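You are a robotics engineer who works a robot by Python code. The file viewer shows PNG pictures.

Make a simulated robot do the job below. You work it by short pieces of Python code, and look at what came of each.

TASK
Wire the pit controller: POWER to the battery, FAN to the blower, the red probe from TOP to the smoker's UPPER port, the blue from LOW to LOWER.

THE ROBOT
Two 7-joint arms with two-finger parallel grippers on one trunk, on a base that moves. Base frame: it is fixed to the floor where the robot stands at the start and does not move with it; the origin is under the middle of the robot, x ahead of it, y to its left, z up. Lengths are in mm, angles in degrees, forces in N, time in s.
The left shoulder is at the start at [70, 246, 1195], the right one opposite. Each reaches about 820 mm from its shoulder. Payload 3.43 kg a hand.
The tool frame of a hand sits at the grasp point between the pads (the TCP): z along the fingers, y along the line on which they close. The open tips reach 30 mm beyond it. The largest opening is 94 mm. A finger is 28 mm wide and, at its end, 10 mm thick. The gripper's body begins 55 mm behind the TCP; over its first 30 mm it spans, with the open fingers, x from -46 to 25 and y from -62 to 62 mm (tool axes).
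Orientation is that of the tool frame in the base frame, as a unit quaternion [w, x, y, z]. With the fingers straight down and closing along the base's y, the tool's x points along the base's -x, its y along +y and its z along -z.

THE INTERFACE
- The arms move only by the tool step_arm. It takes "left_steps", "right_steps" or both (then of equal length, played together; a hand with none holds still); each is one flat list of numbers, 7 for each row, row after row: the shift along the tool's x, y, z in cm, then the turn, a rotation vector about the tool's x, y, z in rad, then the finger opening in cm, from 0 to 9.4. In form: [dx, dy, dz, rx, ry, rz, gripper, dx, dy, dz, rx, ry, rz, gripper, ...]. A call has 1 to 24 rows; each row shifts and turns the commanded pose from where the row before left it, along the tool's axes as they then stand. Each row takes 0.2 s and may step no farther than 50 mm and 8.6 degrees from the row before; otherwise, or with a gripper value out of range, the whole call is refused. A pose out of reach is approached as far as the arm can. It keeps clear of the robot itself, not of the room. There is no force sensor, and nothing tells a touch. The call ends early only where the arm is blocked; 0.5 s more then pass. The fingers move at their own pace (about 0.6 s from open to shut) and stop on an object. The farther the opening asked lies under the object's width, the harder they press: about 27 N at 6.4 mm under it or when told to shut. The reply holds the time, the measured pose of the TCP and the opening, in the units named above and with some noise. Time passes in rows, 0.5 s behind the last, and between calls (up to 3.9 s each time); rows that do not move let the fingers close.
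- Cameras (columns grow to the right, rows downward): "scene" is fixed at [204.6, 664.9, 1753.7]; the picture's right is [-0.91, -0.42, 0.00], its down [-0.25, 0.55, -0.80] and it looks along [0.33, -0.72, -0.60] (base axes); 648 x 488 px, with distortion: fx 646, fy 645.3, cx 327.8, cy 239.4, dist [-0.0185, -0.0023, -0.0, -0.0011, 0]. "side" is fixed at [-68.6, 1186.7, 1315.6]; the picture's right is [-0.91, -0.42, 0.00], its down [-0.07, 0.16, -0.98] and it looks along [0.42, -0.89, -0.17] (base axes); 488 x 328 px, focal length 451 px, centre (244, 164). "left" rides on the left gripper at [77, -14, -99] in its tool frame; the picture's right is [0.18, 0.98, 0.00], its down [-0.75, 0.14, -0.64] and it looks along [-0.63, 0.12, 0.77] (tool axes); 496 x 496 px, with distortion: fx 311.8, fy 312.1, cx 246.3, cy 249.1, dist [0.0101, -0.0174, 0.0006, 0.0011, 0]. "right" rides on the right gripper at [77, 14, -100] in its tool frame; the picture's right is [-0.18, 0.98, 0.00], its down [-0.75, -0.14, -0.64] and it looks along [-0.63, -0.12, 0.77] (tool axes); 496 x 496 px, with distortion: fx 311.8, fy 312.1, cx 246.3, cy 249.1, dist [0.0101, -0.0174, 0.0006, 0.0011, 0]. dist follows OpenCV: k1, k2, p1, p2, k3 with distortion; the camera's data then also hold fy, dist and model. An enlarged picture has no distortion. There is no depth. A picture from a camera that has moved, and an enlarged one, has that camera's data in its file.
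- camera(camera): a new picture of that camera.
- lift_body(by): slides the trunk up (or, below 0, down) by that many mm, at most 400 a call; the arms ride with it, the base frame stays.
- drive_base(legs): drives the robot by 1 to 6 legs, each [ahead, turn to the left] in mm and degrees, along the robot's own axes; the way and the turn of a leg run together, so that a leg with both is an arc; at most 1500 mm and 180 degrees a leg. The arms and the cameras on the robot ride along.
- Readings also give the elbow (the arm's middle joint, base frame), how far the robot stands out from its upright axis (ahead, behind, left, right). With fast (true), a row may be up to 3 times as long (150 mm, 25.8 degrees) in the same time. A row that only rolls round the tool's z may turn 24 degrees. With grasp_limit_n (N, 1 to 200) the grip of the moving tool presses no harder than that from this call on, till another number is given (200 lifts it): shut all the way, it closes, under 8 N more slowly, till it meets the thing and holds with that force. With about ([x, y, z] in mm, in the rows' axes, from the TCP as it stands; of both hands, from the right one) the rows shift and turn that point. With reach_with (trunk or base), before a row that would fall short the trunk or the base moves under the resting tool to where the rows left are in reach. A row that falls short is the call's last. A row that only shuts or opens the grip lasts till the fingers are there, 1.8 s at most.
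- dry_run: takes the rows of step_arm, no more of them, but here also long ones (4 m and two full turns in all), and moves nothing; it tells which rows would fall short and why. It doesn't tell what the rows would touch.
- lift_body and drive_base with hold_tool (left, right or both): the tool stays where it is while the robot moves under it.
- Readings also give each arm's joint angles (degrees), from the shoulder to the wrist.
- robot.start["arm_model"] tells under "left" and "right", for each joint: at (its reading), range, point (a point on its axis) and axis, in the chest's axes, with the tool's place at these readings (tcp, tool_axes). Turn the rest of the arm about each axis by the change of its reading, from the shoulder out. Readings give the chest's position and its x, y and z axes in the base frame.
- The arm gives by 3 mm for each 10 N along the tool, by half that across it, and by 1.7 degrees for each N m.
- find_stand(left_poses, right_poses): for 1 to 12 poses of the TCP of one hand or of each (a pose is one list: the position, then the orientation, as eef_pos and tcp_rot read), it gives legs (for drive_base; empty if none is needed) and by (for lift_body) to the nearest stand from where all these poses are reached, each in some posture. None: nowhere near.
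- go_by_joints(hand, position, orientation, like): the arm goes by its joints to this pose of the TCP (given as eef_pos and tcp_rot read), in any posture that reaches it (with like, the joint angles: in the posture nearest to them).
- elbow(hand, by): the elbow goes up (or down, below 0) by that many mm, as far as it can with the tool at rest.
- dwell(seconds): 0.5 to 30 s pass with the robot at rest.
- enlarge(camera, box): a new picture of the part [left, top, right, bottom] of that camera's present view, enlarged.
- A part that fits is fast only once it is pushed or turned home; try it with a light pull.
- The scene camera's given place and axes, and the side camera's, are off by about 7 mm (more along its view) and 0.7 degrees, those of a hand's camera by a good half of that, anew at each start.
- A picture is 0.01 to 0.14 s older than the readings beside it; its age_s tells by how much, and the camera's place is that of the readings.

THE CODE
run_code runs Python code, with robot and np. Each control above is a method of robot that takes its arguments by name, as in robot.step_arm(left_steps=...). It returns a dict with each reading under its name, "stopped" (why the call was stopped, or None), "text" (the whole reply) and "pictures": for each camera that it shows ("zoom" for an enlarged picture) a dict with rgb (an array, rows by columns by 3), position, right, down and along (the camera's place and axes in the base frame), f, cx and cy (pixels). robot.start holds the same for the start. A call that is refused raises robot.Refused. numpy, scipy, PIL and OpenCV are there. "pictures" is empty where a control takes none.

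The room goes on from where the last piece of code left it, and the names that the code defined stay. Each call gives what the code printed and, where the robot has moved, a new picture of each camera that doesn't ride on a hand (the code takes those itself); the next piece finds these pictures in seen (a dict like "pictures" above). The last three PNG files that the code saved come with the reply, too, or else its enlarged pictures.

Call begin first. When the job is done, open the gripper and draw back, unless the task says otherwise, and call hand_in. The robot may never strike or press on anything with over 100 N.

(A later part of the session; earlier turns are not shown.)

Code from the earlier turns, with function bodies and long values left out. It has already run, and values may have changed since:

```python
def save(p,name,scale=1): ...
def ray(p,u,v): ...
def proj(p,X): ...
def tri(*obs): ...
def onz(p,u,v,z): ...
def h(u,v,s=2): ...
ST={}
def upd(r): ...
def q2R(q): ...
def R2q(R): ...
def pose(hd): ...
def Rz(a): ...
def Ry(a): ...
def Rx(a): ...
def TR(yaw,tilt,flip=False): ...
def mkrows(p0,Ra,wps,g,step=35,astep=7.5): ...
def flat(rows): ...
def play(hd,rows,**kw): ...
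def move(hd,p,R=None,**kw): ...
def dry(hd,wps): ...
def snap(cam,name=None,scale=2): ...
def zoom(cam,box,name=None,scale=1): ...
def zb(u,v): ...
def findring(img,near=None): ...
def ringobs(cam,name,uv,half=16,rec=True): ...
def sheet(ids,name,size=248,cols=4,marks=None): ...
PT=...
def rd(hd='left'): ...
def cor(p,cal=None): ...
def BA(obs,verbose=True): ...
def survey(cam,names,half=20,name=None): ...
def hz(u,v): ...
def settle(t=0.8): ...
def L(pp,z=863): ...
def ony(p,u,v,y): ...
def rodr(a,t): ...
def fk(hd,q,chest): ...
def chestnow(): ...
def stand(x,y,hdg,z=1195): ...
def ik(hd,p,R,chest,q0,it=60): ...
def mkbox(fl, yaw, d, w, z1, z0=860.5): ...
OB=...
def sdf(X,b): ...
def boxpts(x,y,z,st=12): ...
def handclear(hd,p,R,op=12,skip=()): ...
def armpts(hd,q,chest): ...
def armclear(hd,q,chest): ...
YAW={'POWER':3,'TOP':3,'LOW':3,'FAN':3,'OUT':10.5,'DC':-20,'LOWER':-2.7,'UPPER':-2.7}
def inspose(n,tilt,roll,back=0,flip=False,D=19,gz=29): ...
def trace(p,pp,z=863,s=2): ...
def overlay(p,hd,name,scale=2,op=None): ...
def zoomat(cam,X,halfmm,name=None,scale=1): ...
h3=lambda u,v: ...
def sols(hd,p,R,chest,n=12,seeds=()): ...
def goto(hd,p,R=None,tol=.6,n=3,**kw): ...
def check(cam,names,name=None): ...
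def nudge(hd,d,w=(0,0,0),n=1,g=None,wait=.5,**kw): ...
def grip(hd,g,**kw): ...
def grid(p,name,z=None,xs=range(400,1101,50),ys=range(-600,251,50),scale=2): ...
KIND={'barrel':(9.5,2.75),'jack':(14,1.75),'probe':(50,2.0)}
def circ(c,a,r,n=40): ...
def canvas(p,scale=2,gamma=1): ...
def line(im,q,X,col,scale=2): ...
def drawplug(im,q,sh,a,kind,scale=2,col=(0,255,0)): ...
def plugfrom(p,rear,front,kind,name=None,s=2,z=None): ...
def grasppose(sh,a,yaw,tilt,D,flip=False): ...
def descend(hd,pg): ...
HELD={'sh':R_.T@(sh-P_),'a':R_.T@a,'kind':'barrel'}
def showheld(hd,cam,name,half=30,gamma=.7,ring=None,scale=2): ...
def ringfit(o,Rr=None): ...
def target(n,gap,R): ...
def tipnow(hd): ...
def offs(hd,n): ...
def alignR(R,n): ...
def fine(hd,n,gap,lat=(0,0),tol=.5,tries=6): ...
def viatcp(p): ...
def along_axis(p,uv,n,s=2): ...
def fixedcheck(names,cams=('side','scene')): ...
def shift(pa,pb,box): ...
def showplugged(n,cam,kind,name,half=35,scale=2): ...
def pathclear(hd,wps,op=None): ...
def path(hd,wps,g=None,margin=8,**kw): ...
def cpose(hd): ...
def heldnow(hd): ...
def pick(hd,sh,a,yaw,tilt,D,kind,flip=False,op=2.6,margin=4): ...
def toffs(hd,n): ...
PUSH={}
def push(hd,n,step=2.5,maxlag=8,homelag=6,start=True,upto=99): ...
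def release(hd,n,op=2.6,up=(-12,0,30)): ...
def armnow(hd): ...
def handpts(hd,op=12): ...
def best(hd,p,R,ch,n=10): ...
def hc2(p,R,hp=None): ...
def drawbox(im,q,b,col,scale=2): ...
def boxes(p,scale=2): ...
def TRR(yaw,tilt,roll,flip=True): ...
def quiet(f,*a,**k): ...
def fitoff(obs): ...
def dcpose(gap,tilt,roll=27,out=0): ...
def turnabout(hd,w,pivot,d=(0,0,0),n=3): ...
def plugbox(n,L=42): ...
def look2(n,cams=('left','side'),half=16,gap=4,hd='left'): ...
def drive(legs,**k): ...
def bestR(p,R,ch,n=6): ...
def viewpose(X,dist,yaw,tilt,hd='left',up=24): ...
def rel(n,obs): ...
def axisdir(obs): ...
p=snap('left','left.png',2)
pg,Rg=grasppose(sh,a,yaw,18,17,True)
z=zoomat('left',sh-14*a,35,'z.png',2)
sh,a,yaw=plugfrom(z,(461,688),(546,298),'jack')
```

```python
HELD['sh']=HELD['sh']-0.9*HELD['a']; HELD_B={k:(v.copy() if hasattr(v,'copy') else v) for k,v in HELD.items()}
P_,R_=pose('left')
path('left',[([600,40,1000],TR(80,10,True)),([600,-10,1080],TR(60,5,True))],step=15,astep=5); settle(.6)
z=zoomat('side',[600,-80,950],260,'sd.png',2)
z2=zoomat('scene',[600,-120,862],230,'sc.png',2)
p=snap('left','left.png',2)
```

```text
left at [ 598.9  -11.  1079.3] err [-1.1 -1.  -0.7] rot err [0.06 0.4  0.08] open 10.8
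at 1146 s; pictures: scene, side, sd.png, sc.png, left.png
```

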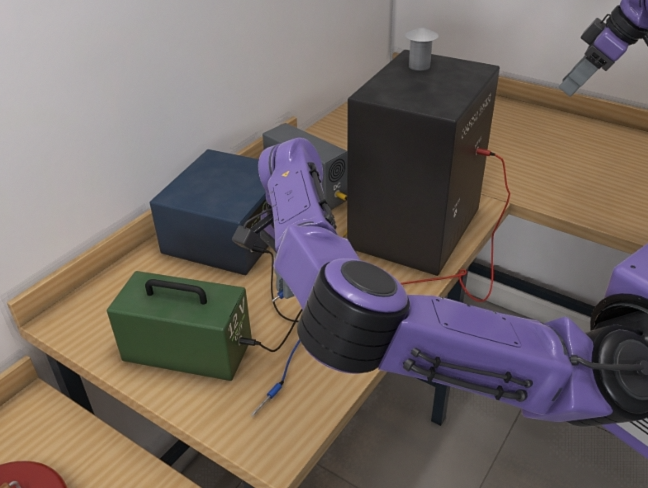

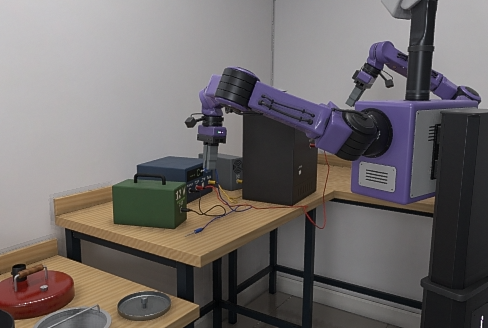

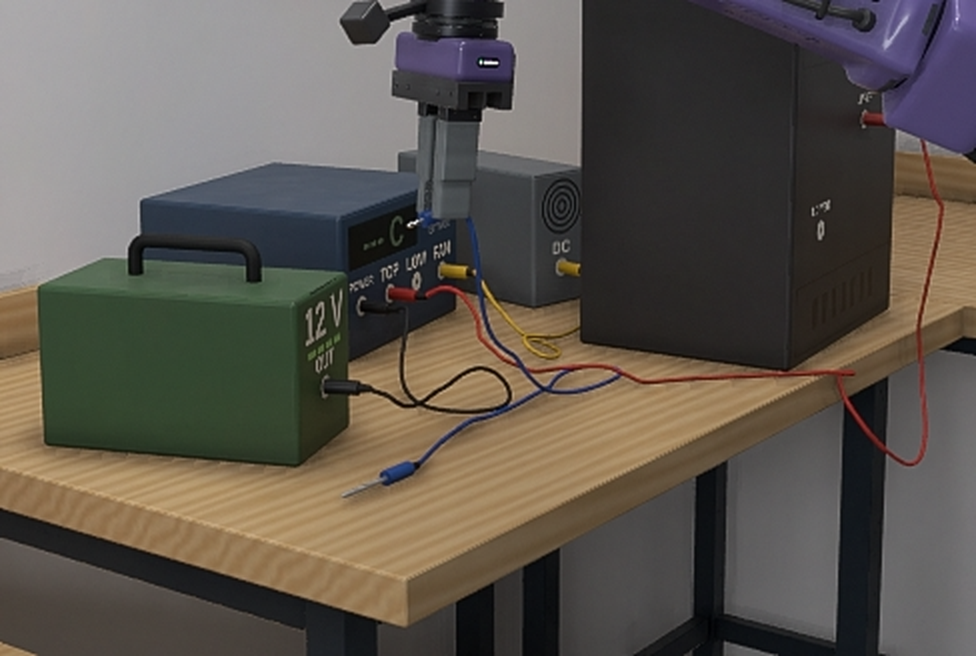

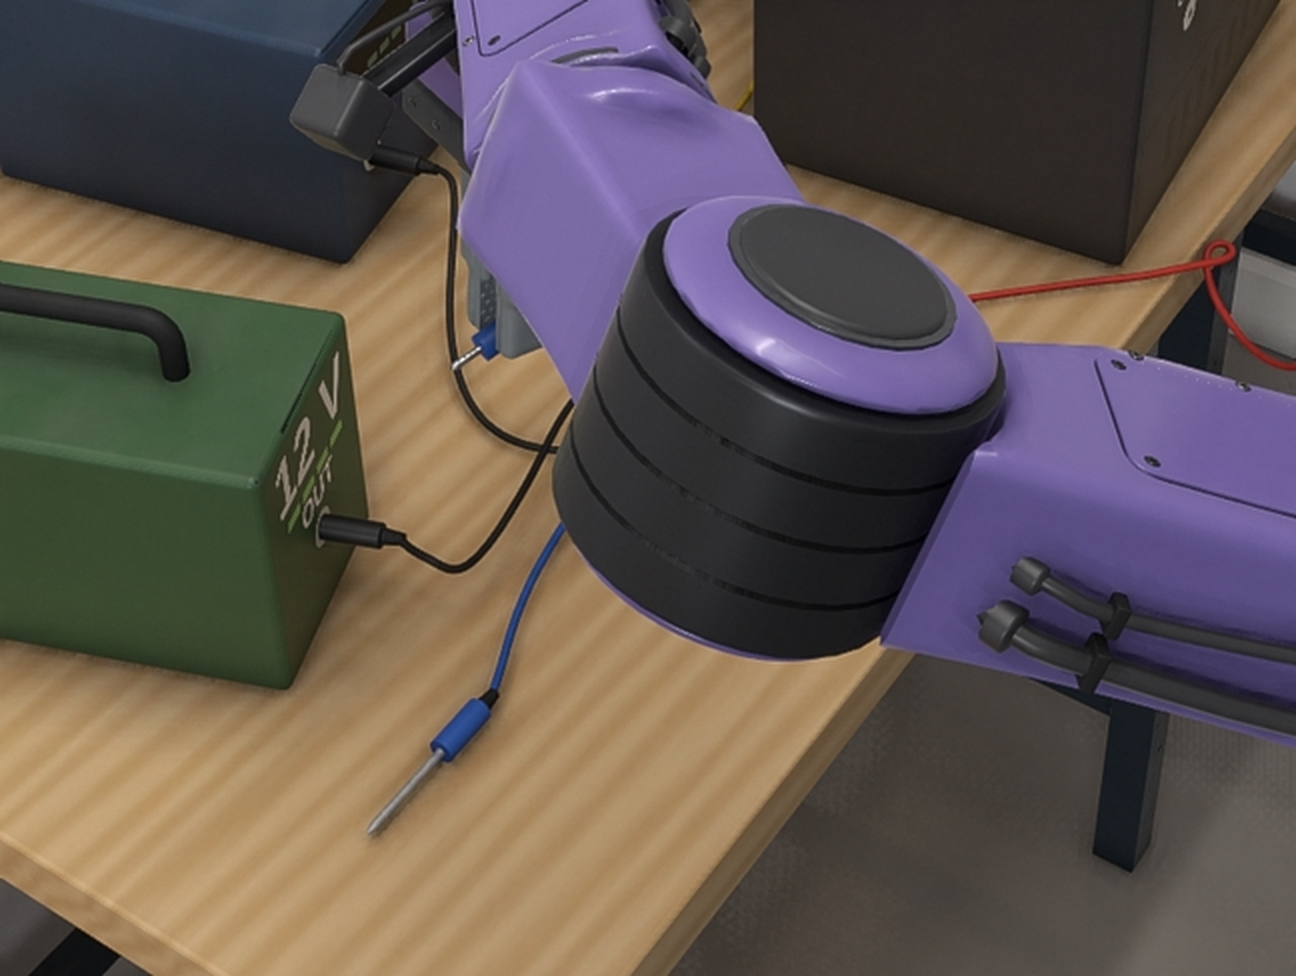

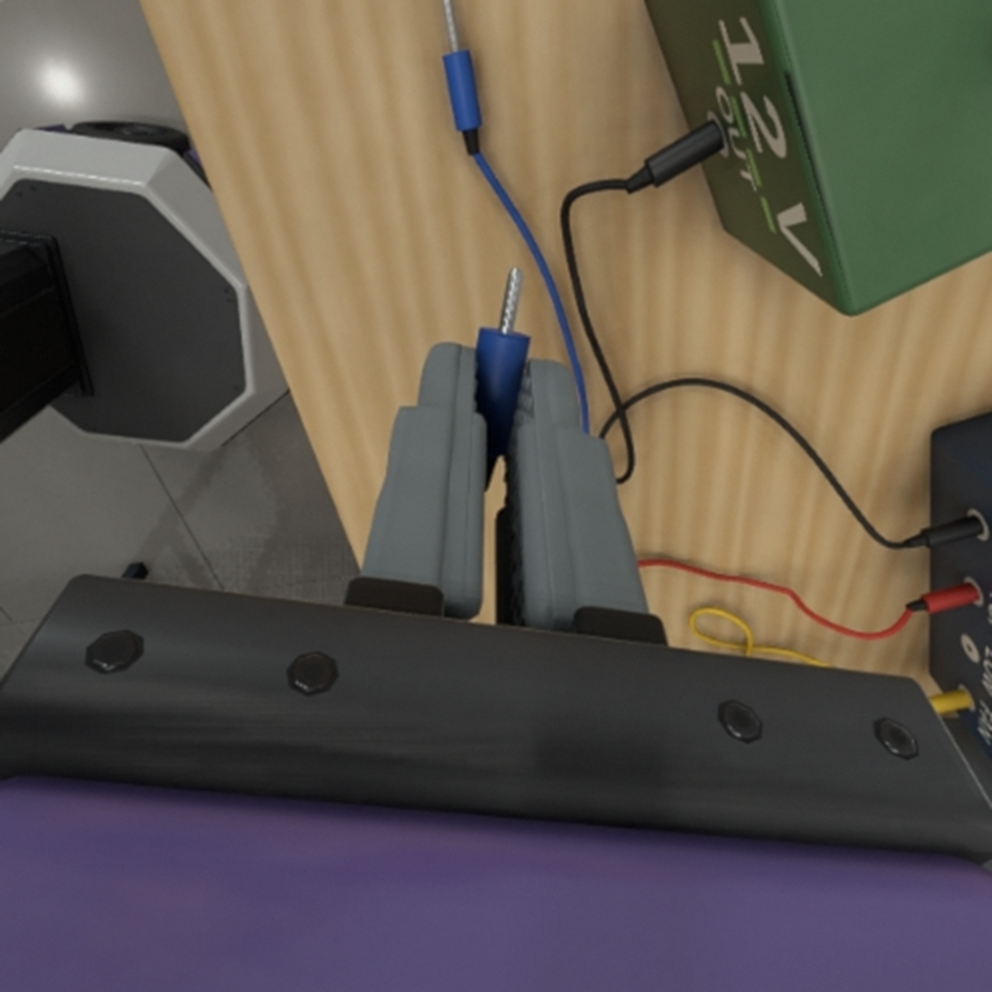

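```python
path('left',[([540,10,1130],TR(50,5,True)),([520,40,1160],TR(45,5,True))],step=15,astep=5); settle(.6)
z=zoomat('side',[600,-100,970],240,'sd.png',2)
z2=zoomat('scene',[600,-150,862],230,'sc.png',2)
print(ST['left_joint angles'])
```

```text
left at [ 519.3   40.2 1161.1] err [-0.7  0.2  1.1] rot err [-0.24 -0.18 -0.41] open 10.8
[147.2, 68.9, 50.9, 111.1, -29.7, -123.2, -29.8]
at 1150 s; pictures: scene, side, sd.png, sc.png
```

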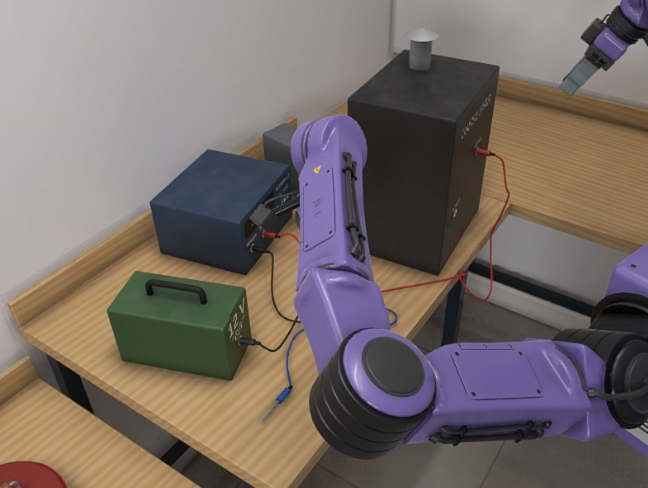

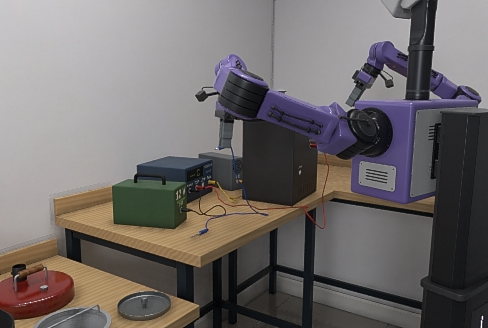

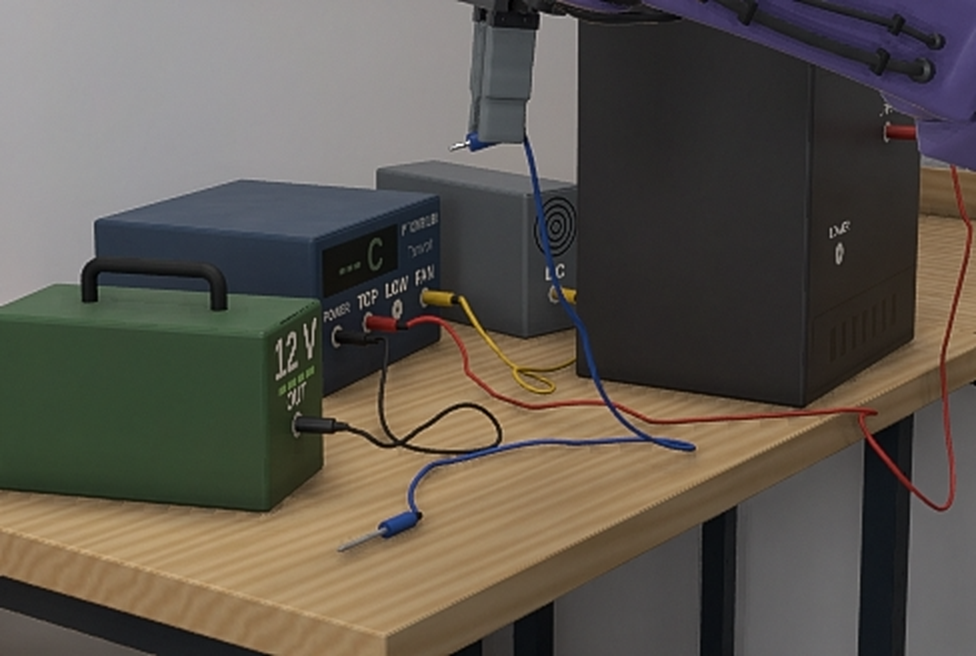

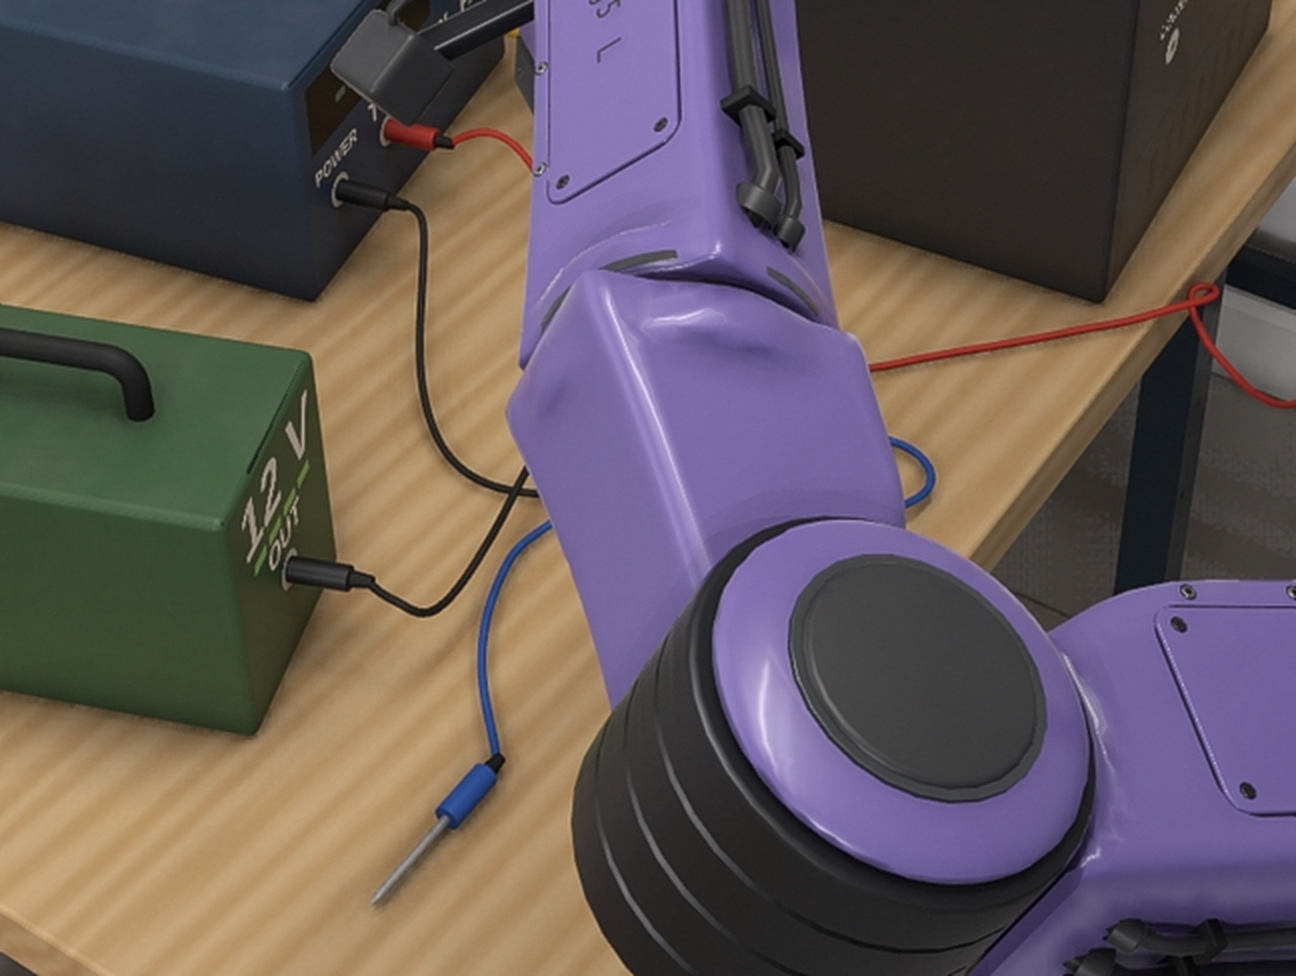

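```python
path('left',[([570,-90,1130],TR(25,8,True)),([640,-200,1070],TRR(3,12,10))],step=18,astep=5); settle(.5)
print(ST['left_joint angles'],armnow('left'))
drive([[118,0]],hold_tool='both')
print(ST['left_joint angles'],armnow('left'),pose('right')[0],ST['right_joint angles'],armnow('right'))
z=zoomat('side',[600,-150,970],240,'sd.png',2)
p=snap('left','left.png',2)
```

```text
left at [ 641.6 -199.7 1070.2] err [1.6 0.3 0.2] rot err [-0.03 -0.06  0.23] open 10.8
[107.2, 31.5, 72.0, 71.1, -55.4, -86.7, -85.5] (152.4, 'smoker')
drive None [76.4, -124.0, -26.7] [ 642.3 -200.3 1069.5]
[116.0, 48.5, 68.4, 105.5, -59.8, -86.9, -68.4] (147.3, 'smoker') [ 269.5 -539.  1261.5] [129.5, 86.5, 99.1, 130.9, -27.2, -118.9, 67.3] (265.0, 'smoker')
at 1157 s; pictures: scene, side, sd.png, left.png
```

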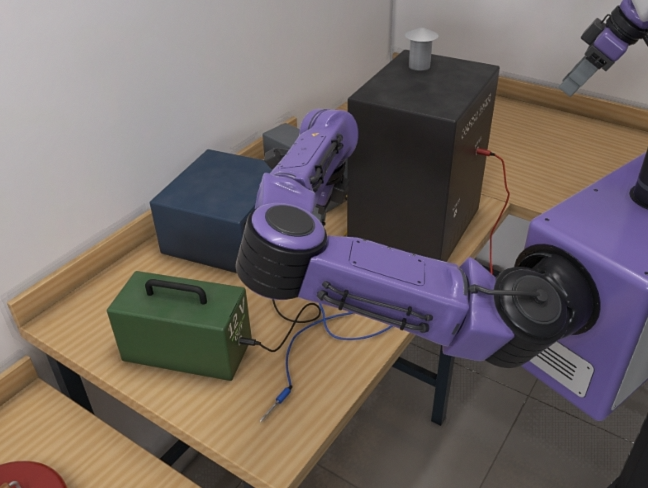

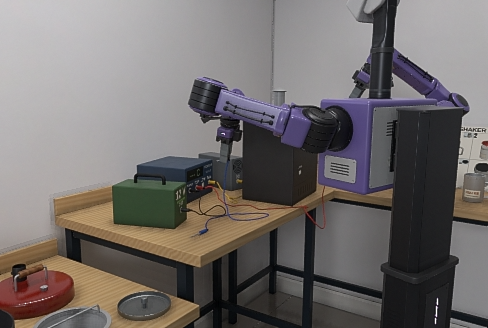

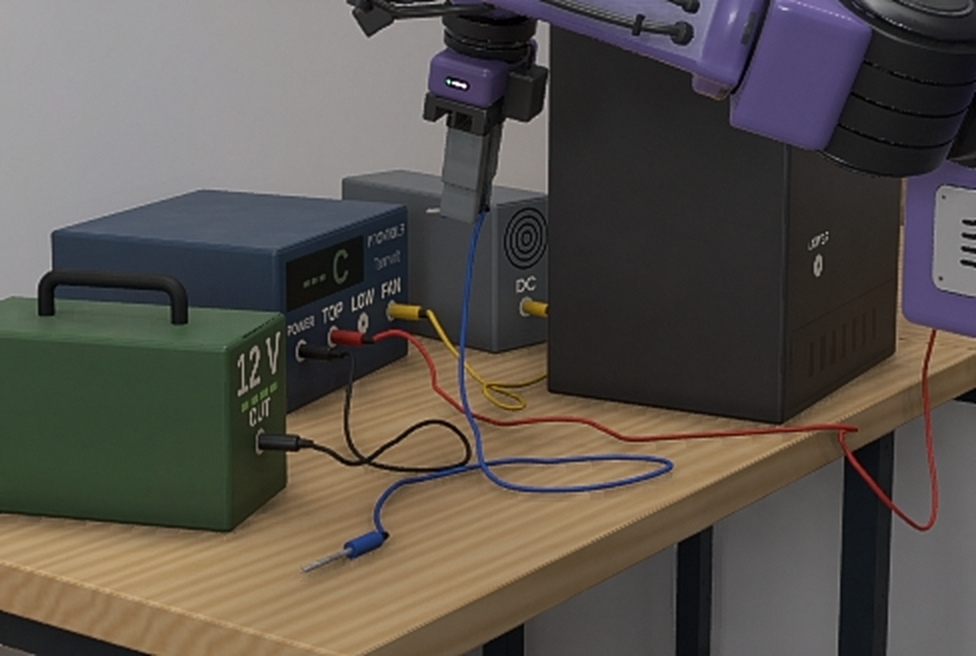

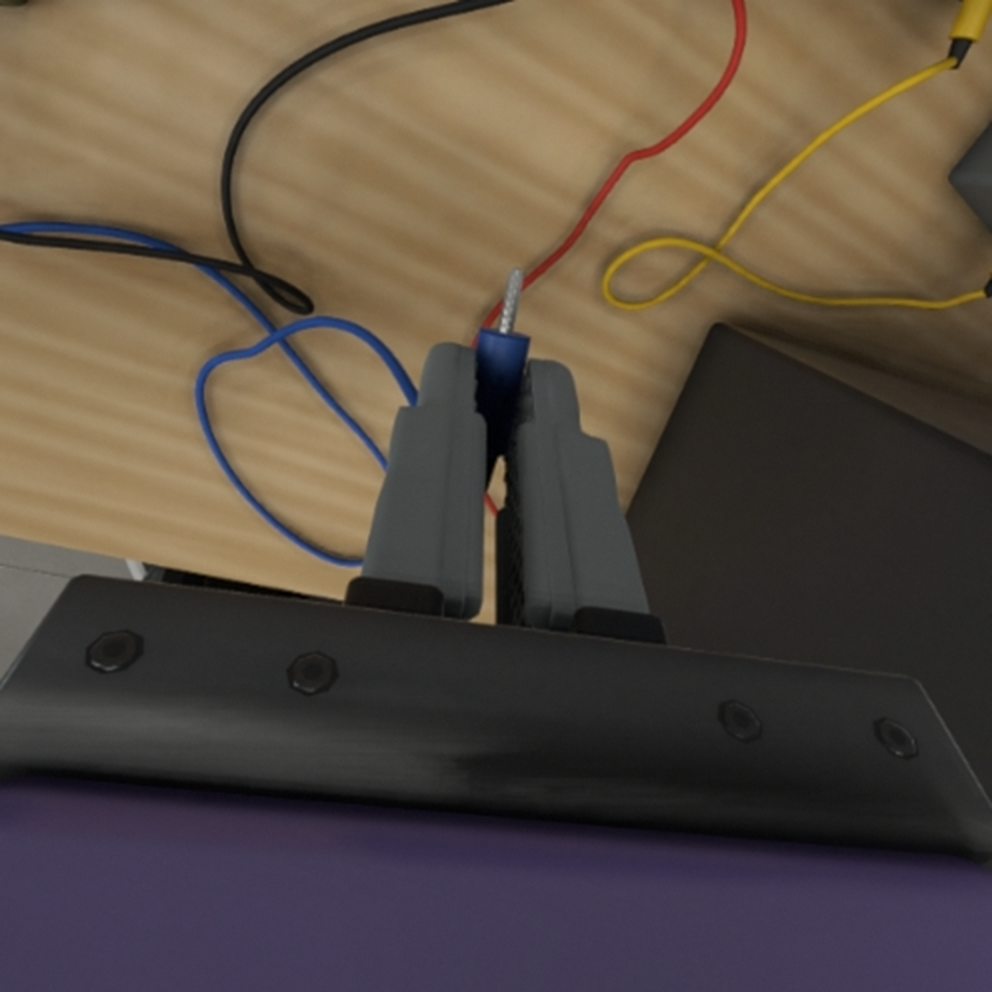

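```python
Ri=alignR(inspose('LOW',18,18,0,True,17)[1],'LOW'); ar=Rz(YAW['LOW'])
t=target('LOW',10,Ri)
wps=[(t+[-35,35,90],Ri),(t+[-8,8,35],Ri),(t,Ri),(target('LOW',-16,Ri),Ri)]
print(t,pathclear('left',wps[:3])); dry('left',wps)
path('left',wps[:2],step=18,astep=5); settle(.5)
print(ST['left_joint angles'],armnow('left'))
p=snap('left','left.png',2)
z=zoomat('side',[740,-300,920],120,'sd.png',2)
```

```text
[ 768.47 -339.67  935.86] {'finger': (24.9, 'plugTOP'), 'body': (42.7, 'ctl'), 'neck': (60.3, 'smoker'), 'cam': (31.6, 'ctl'), 'wrist': (47.6, 'smoker')}
every row is in reach
left at [ 759.1 -330.7  971. ] err [-1.37  0.97  0.14] rot err [-0.21  0.17 -0.24] open 10.8
[95.0, 21.2, 70.9, 61.8, -72.5, -63.9, -86.3] (50.9, 'smoker')
at 1161 s; pictures: scene, side, left.png, sd.png
```

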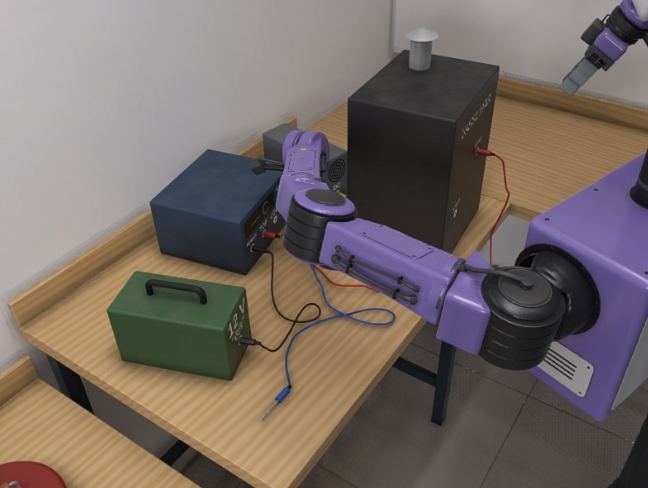

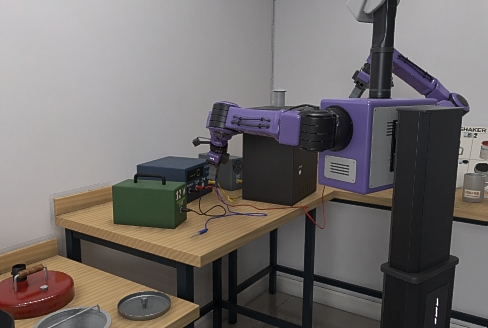

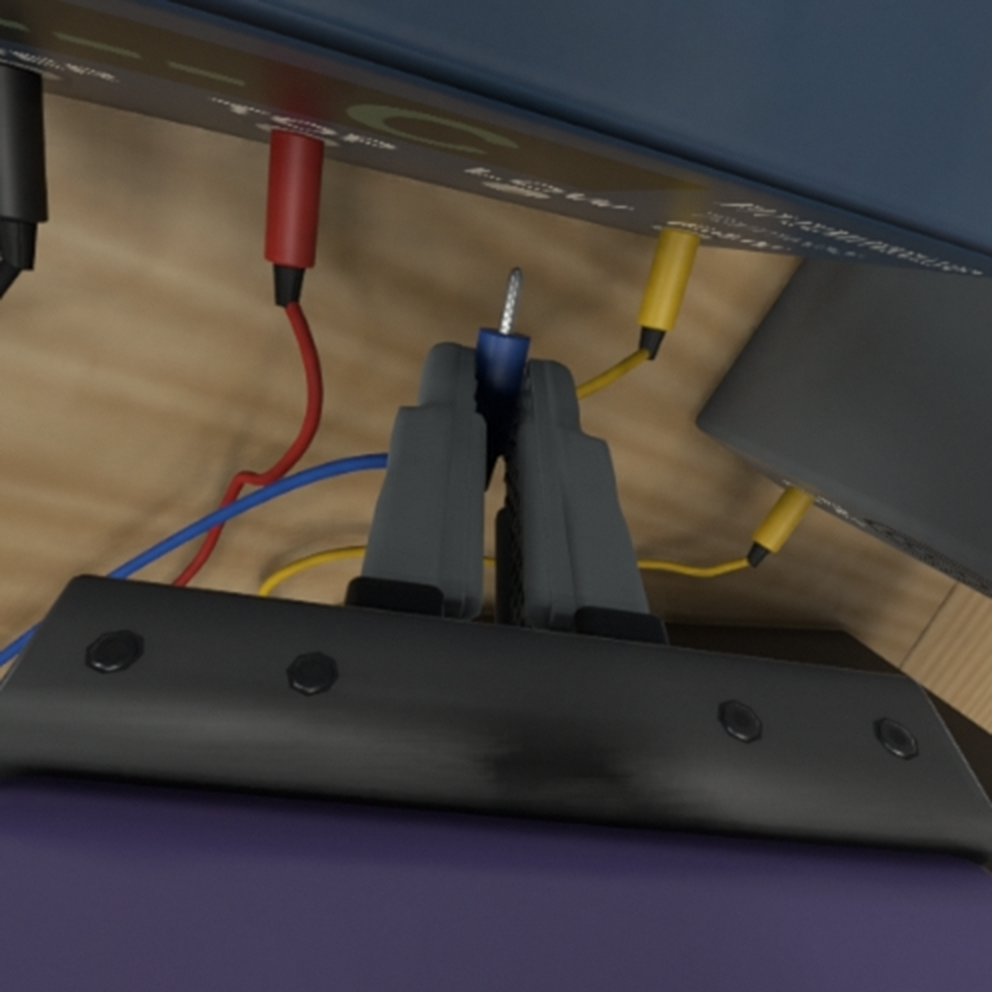

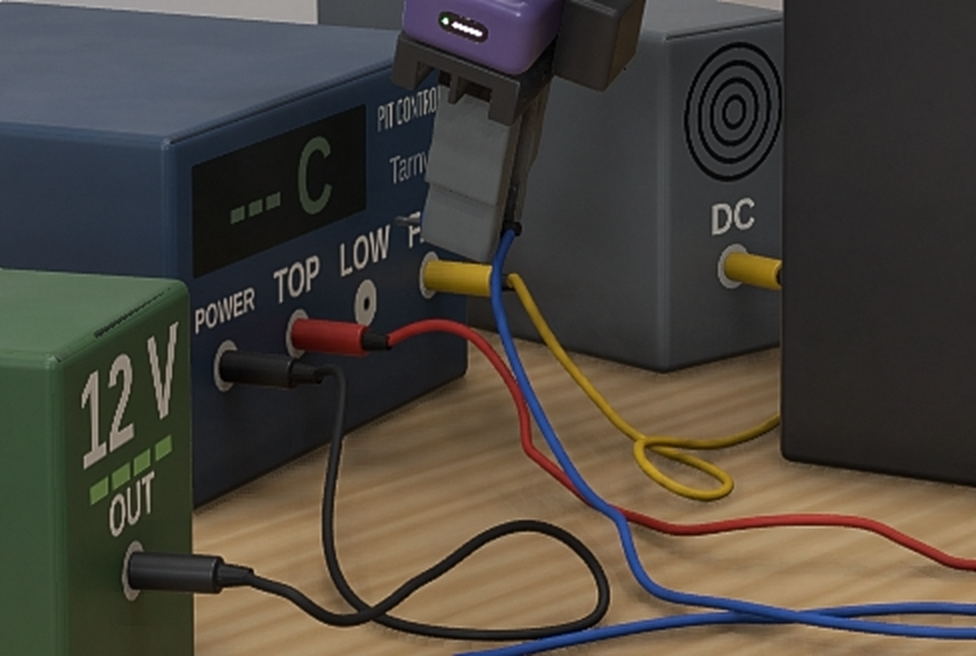

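```python
goto('left',t,Ri,step=12,n=2)
print(toffs('left','LOW'),offs('left','LOW'),armnow('left'))
look2('LOW',half=22,gap=10)
```

```text
left at [ 769.2 -339.3  936.1] err [0.73 0.37 0.24] rot [ 0.04 -0.17 -0.27] open 10.8 q [ 91.  17.  71.  54. -73. -61. -90.]
[-9.21  0.16  0.35] [-8.92 -2.26  1.2 ] (41.2, 'smoker')
left ring px [540. 254.] tip px [557. 482.] px/mm 23.2
side ring px [416. 321.] tip px [487. 315.] px/mm 7.9
at 1165 s; pictures: scene, side, left_z.png, side_z.png
```

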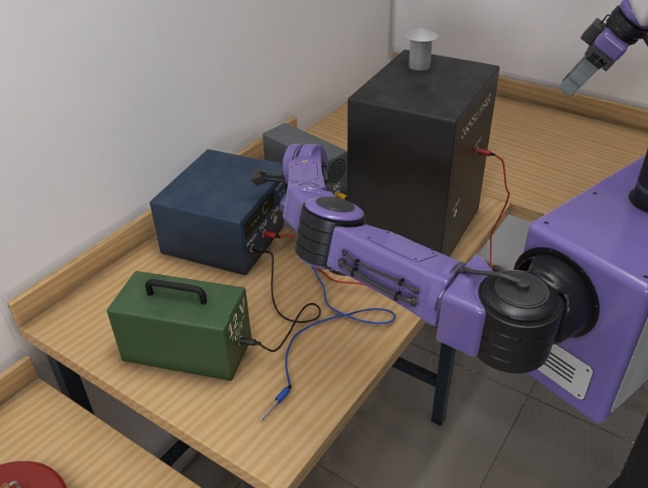

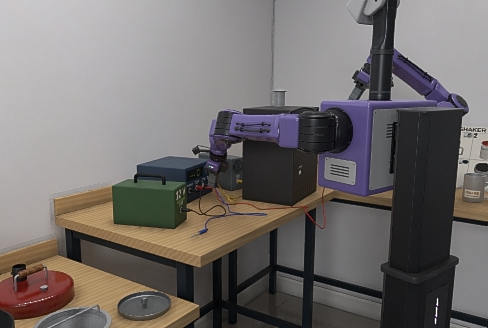

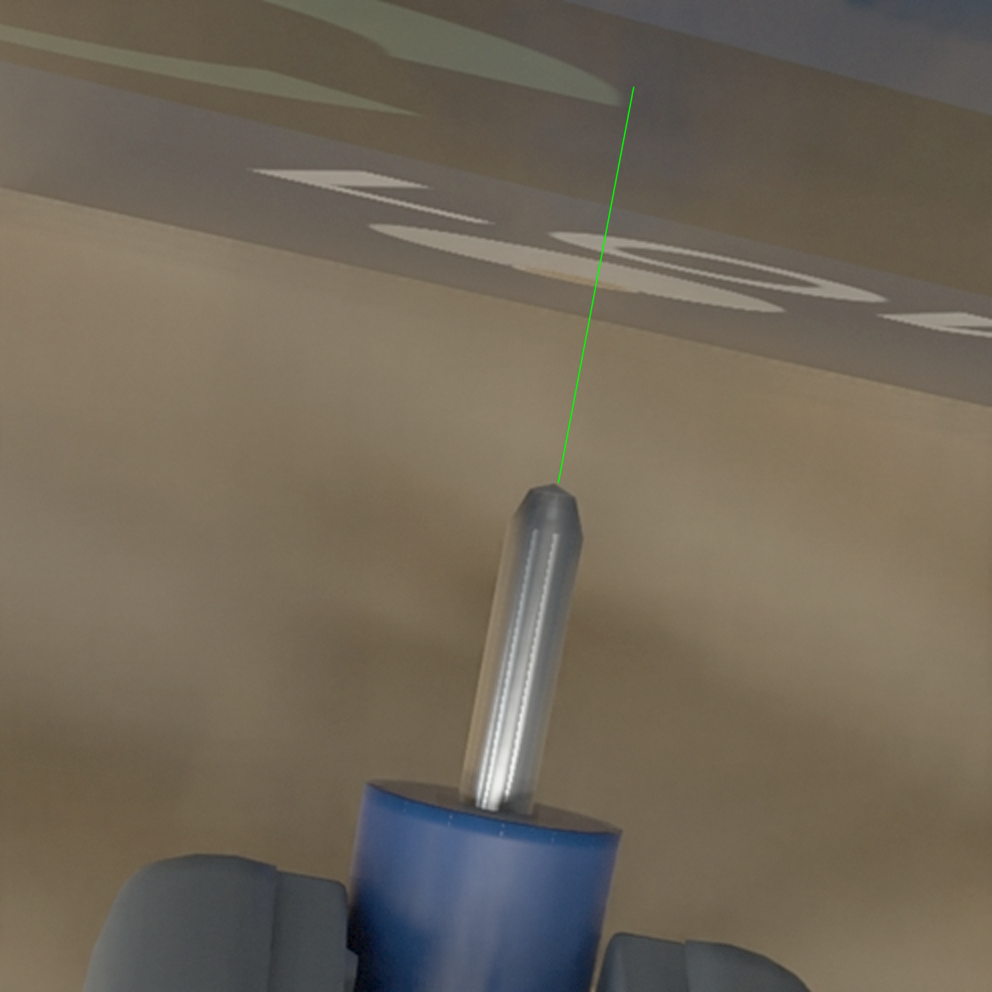

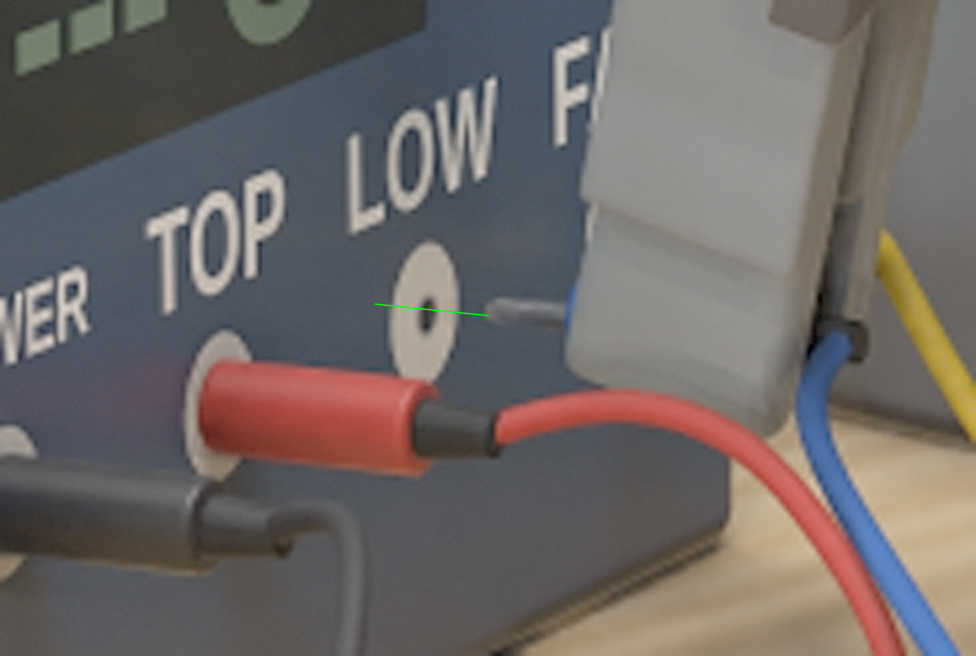

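```python
nudge('left',ar@[6,0.5,-1.0],n=2)
print(toffs('left','LOW'),offs('left','LOW'))
look2('LOW',half=16,gap=3)
```

```text
[-4.96  0.92 -0.45] [-3.42 -0.92  0.72]
left ring px [514. 398.] tip px [528. 517.] px/mm 31.3
side ring px [467. 326.] tip px [495. 322.] px/mm 7.9
at 1166 s; pictures: scene, side, left_z.png, side_z.png
```

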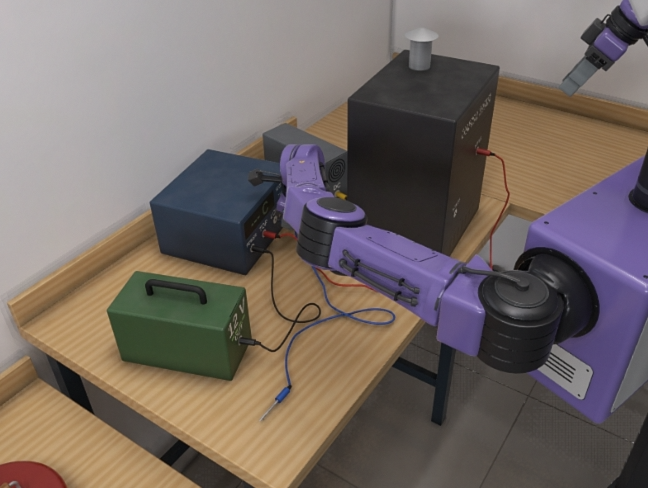

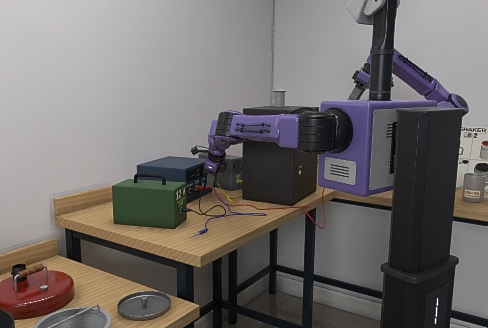

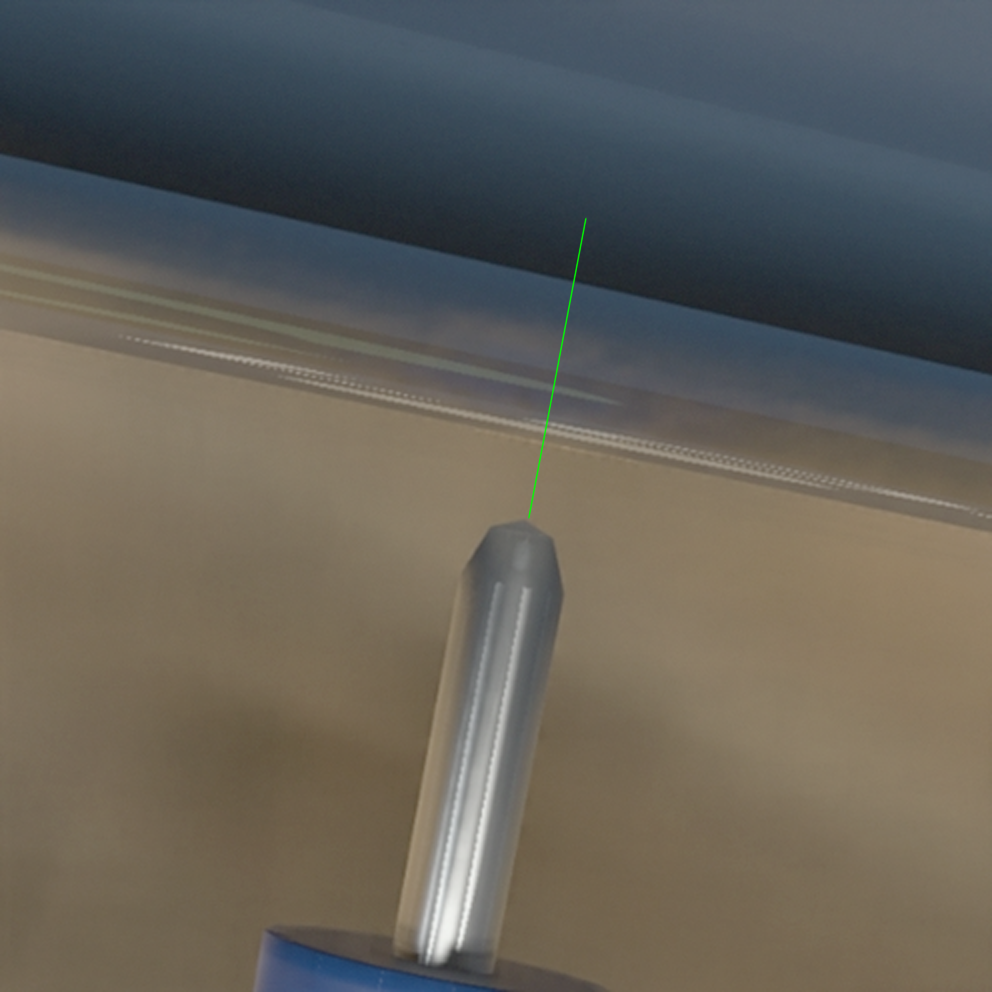

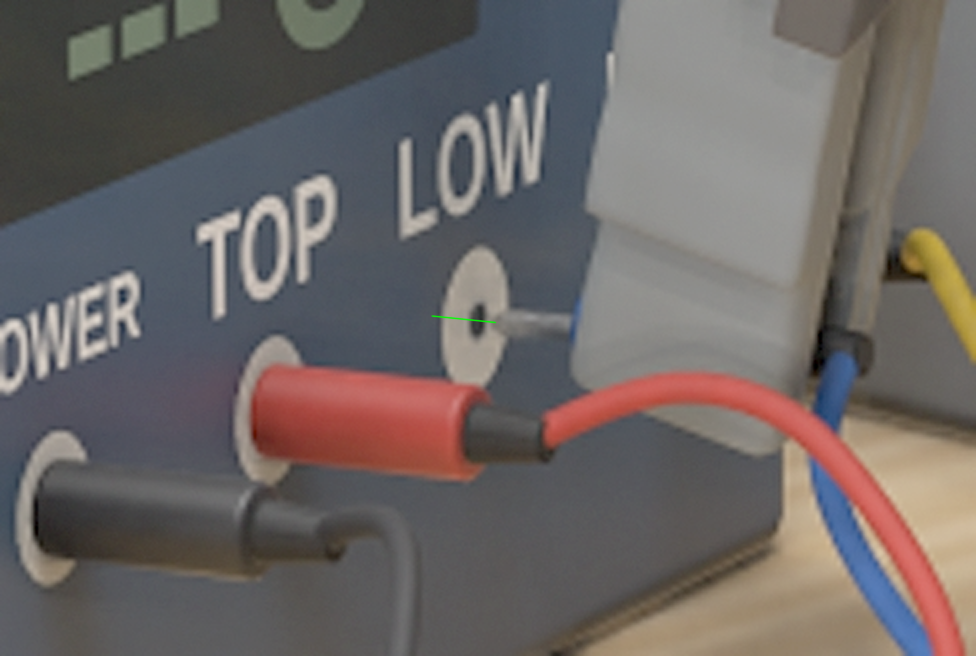

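```python
nudge('left',ar@[0,-.2,0])
push('left','LOW',step=2.2,maxlag=7.5,homelag=5.5)
z=zoomat('side',PT['LOW']-15*ar[:,0],40,'sd.png',2)
p=snap('left','left.png',2)
```

```text
cmd -2.0 depth -0.8 lag -1.2 [-0.74  1.17 -0.55] [-0.91 -1.23 -1.55] 10.8
cmd 0.2 depth 0.8 lag -0.6 [ 1.32  0.45 -1.65] [ 0.31 -2.67 -0.02] 10.8
cmd 2.4 depth 2.7 lag -0.3 [ 2.14  1.76 -0.65] [ 3.22 -3.03 -1.32] 10.8
cmd 4.6 depth 3.9 lag 0.7 [ 3.34 -0.14 -1.01] [ 4.4  -1.72 -0.85] 10.8
cmd 6.8 depth 6.1 lag 0.8 [ 5.94 -0.09 -1.51] [ 6.16 -0.88 -0.52] 10.8
cmd 9.0 depth 7.6 lag 1.4 [ 7.81 -0.64 -1.22] [ 7.37 -1.21 -0.58] 10.8
cmd 11.2 depth 8.5 lag 2.7 [ 8.15 -0.67 -1.25] [ 8.85 -2.2  -0.82] 10.8
cmd 13.4 depth 9.0 lag 4.4 [ 8.42 -0.37 -0.65] [ 9.56 -1.14 -0.64] 10.8
cmd 15.6 depth 13.4 lag 2.2 [13.3  -1.01 -1.35] [13.46 -0.94 -1.22] 10.8
cmd 17.8 depth 13.1 lag 4.7 [13.24 -1.03 -1.42] [13.02 -1.36 -0.63] 10.8
cmd 20.0 depth 13.4 lag 6.6 [13.29 -1.11 -1.38] [13.59 -1.34  0.06] 10.8
at 1179 s; pictures: scene, side, sd.png, left.png
```

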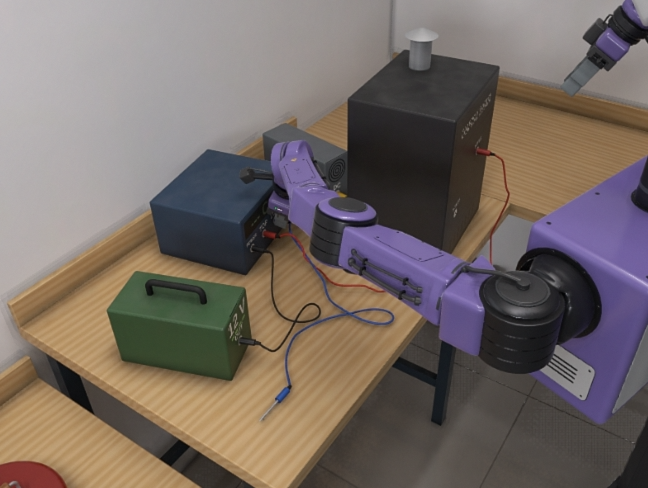

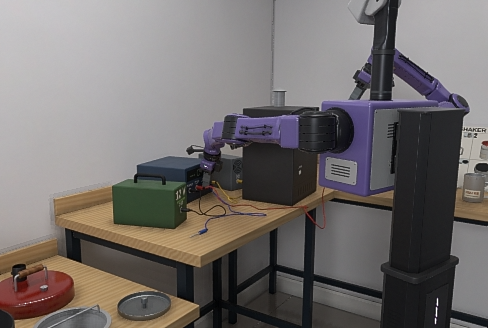

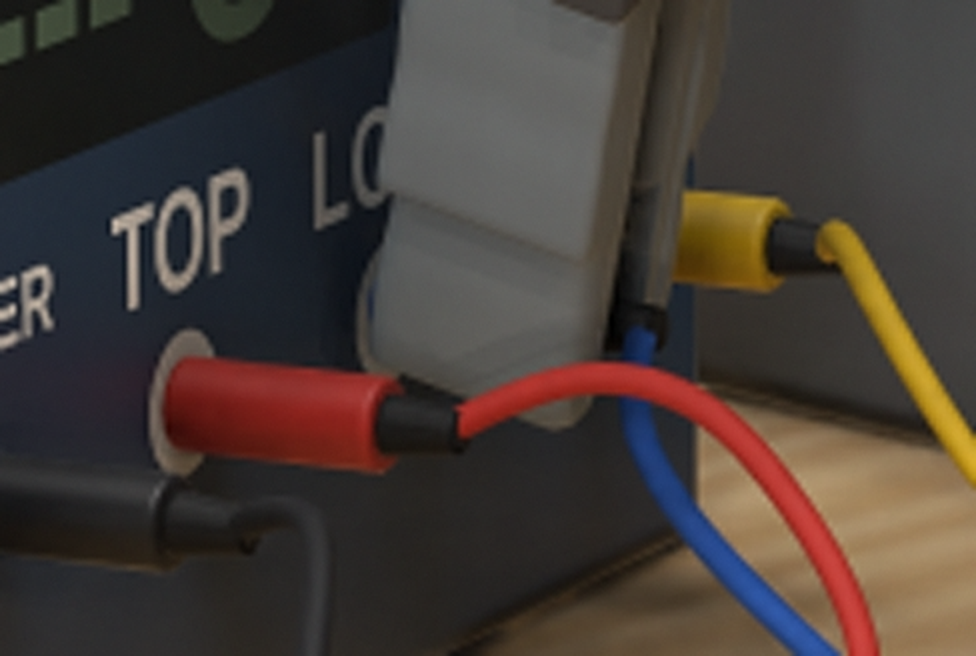

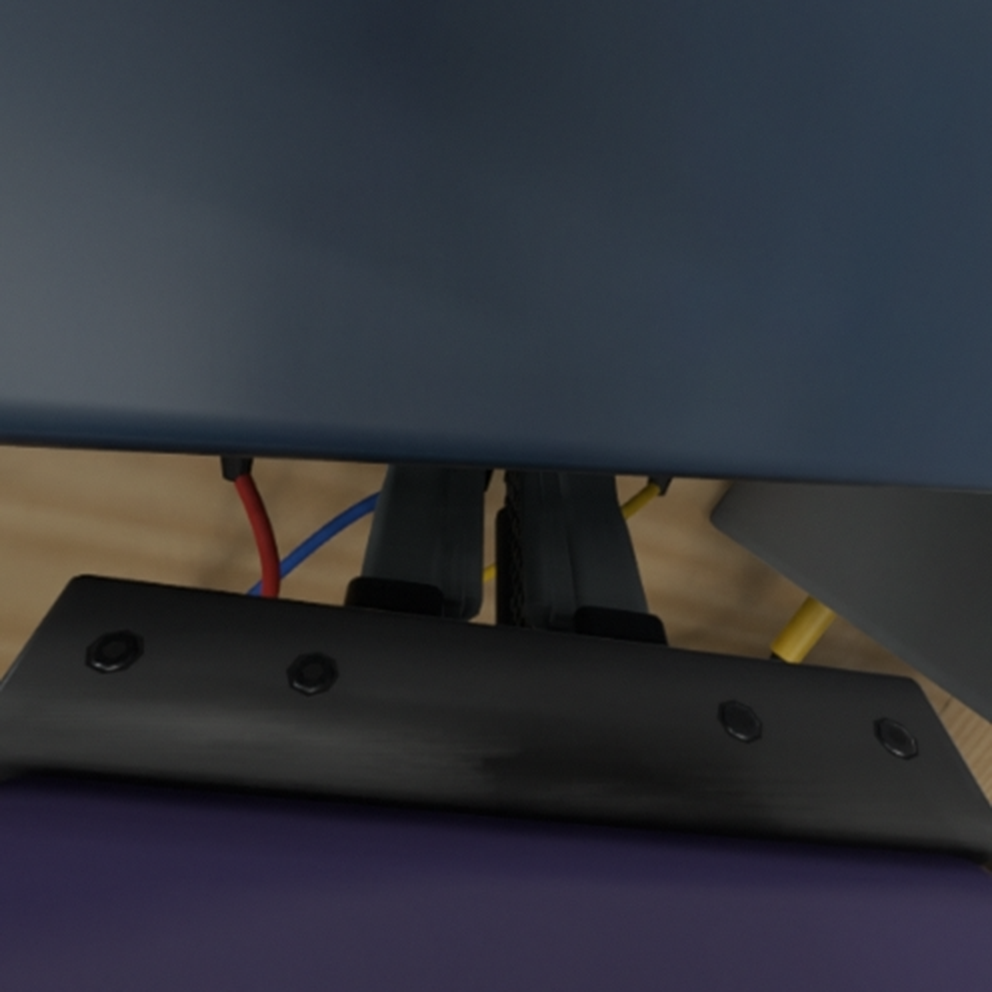

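```python
nudge('left',ar@[-(PUSH['lag']-1.8),0,0],n=2); print(toffs('left','LOW'))
grip('left',2.2)
P_,R_=pose('left')
nudge('left',-R_[:,2]*25-ar[:,0]*2,n=4)
nudge('left',-R_[:,2]*30-ar[:,0]*22,n=4)
OB['plugLOW']=plugbox('LOW')
showplugged('LOW','left','jack','z.png',half=45)
z=zoomat('side',[760,-330,910],90,'sd.png',2)
p=snap('left','left.png',2)
```

```text
[13.24 -1.06 -1.45]
opening 21.8 [ 794.7 -336.5  936.3]
at 1185 s; pictures: scene, side, z.png, sd.png, left.png
```

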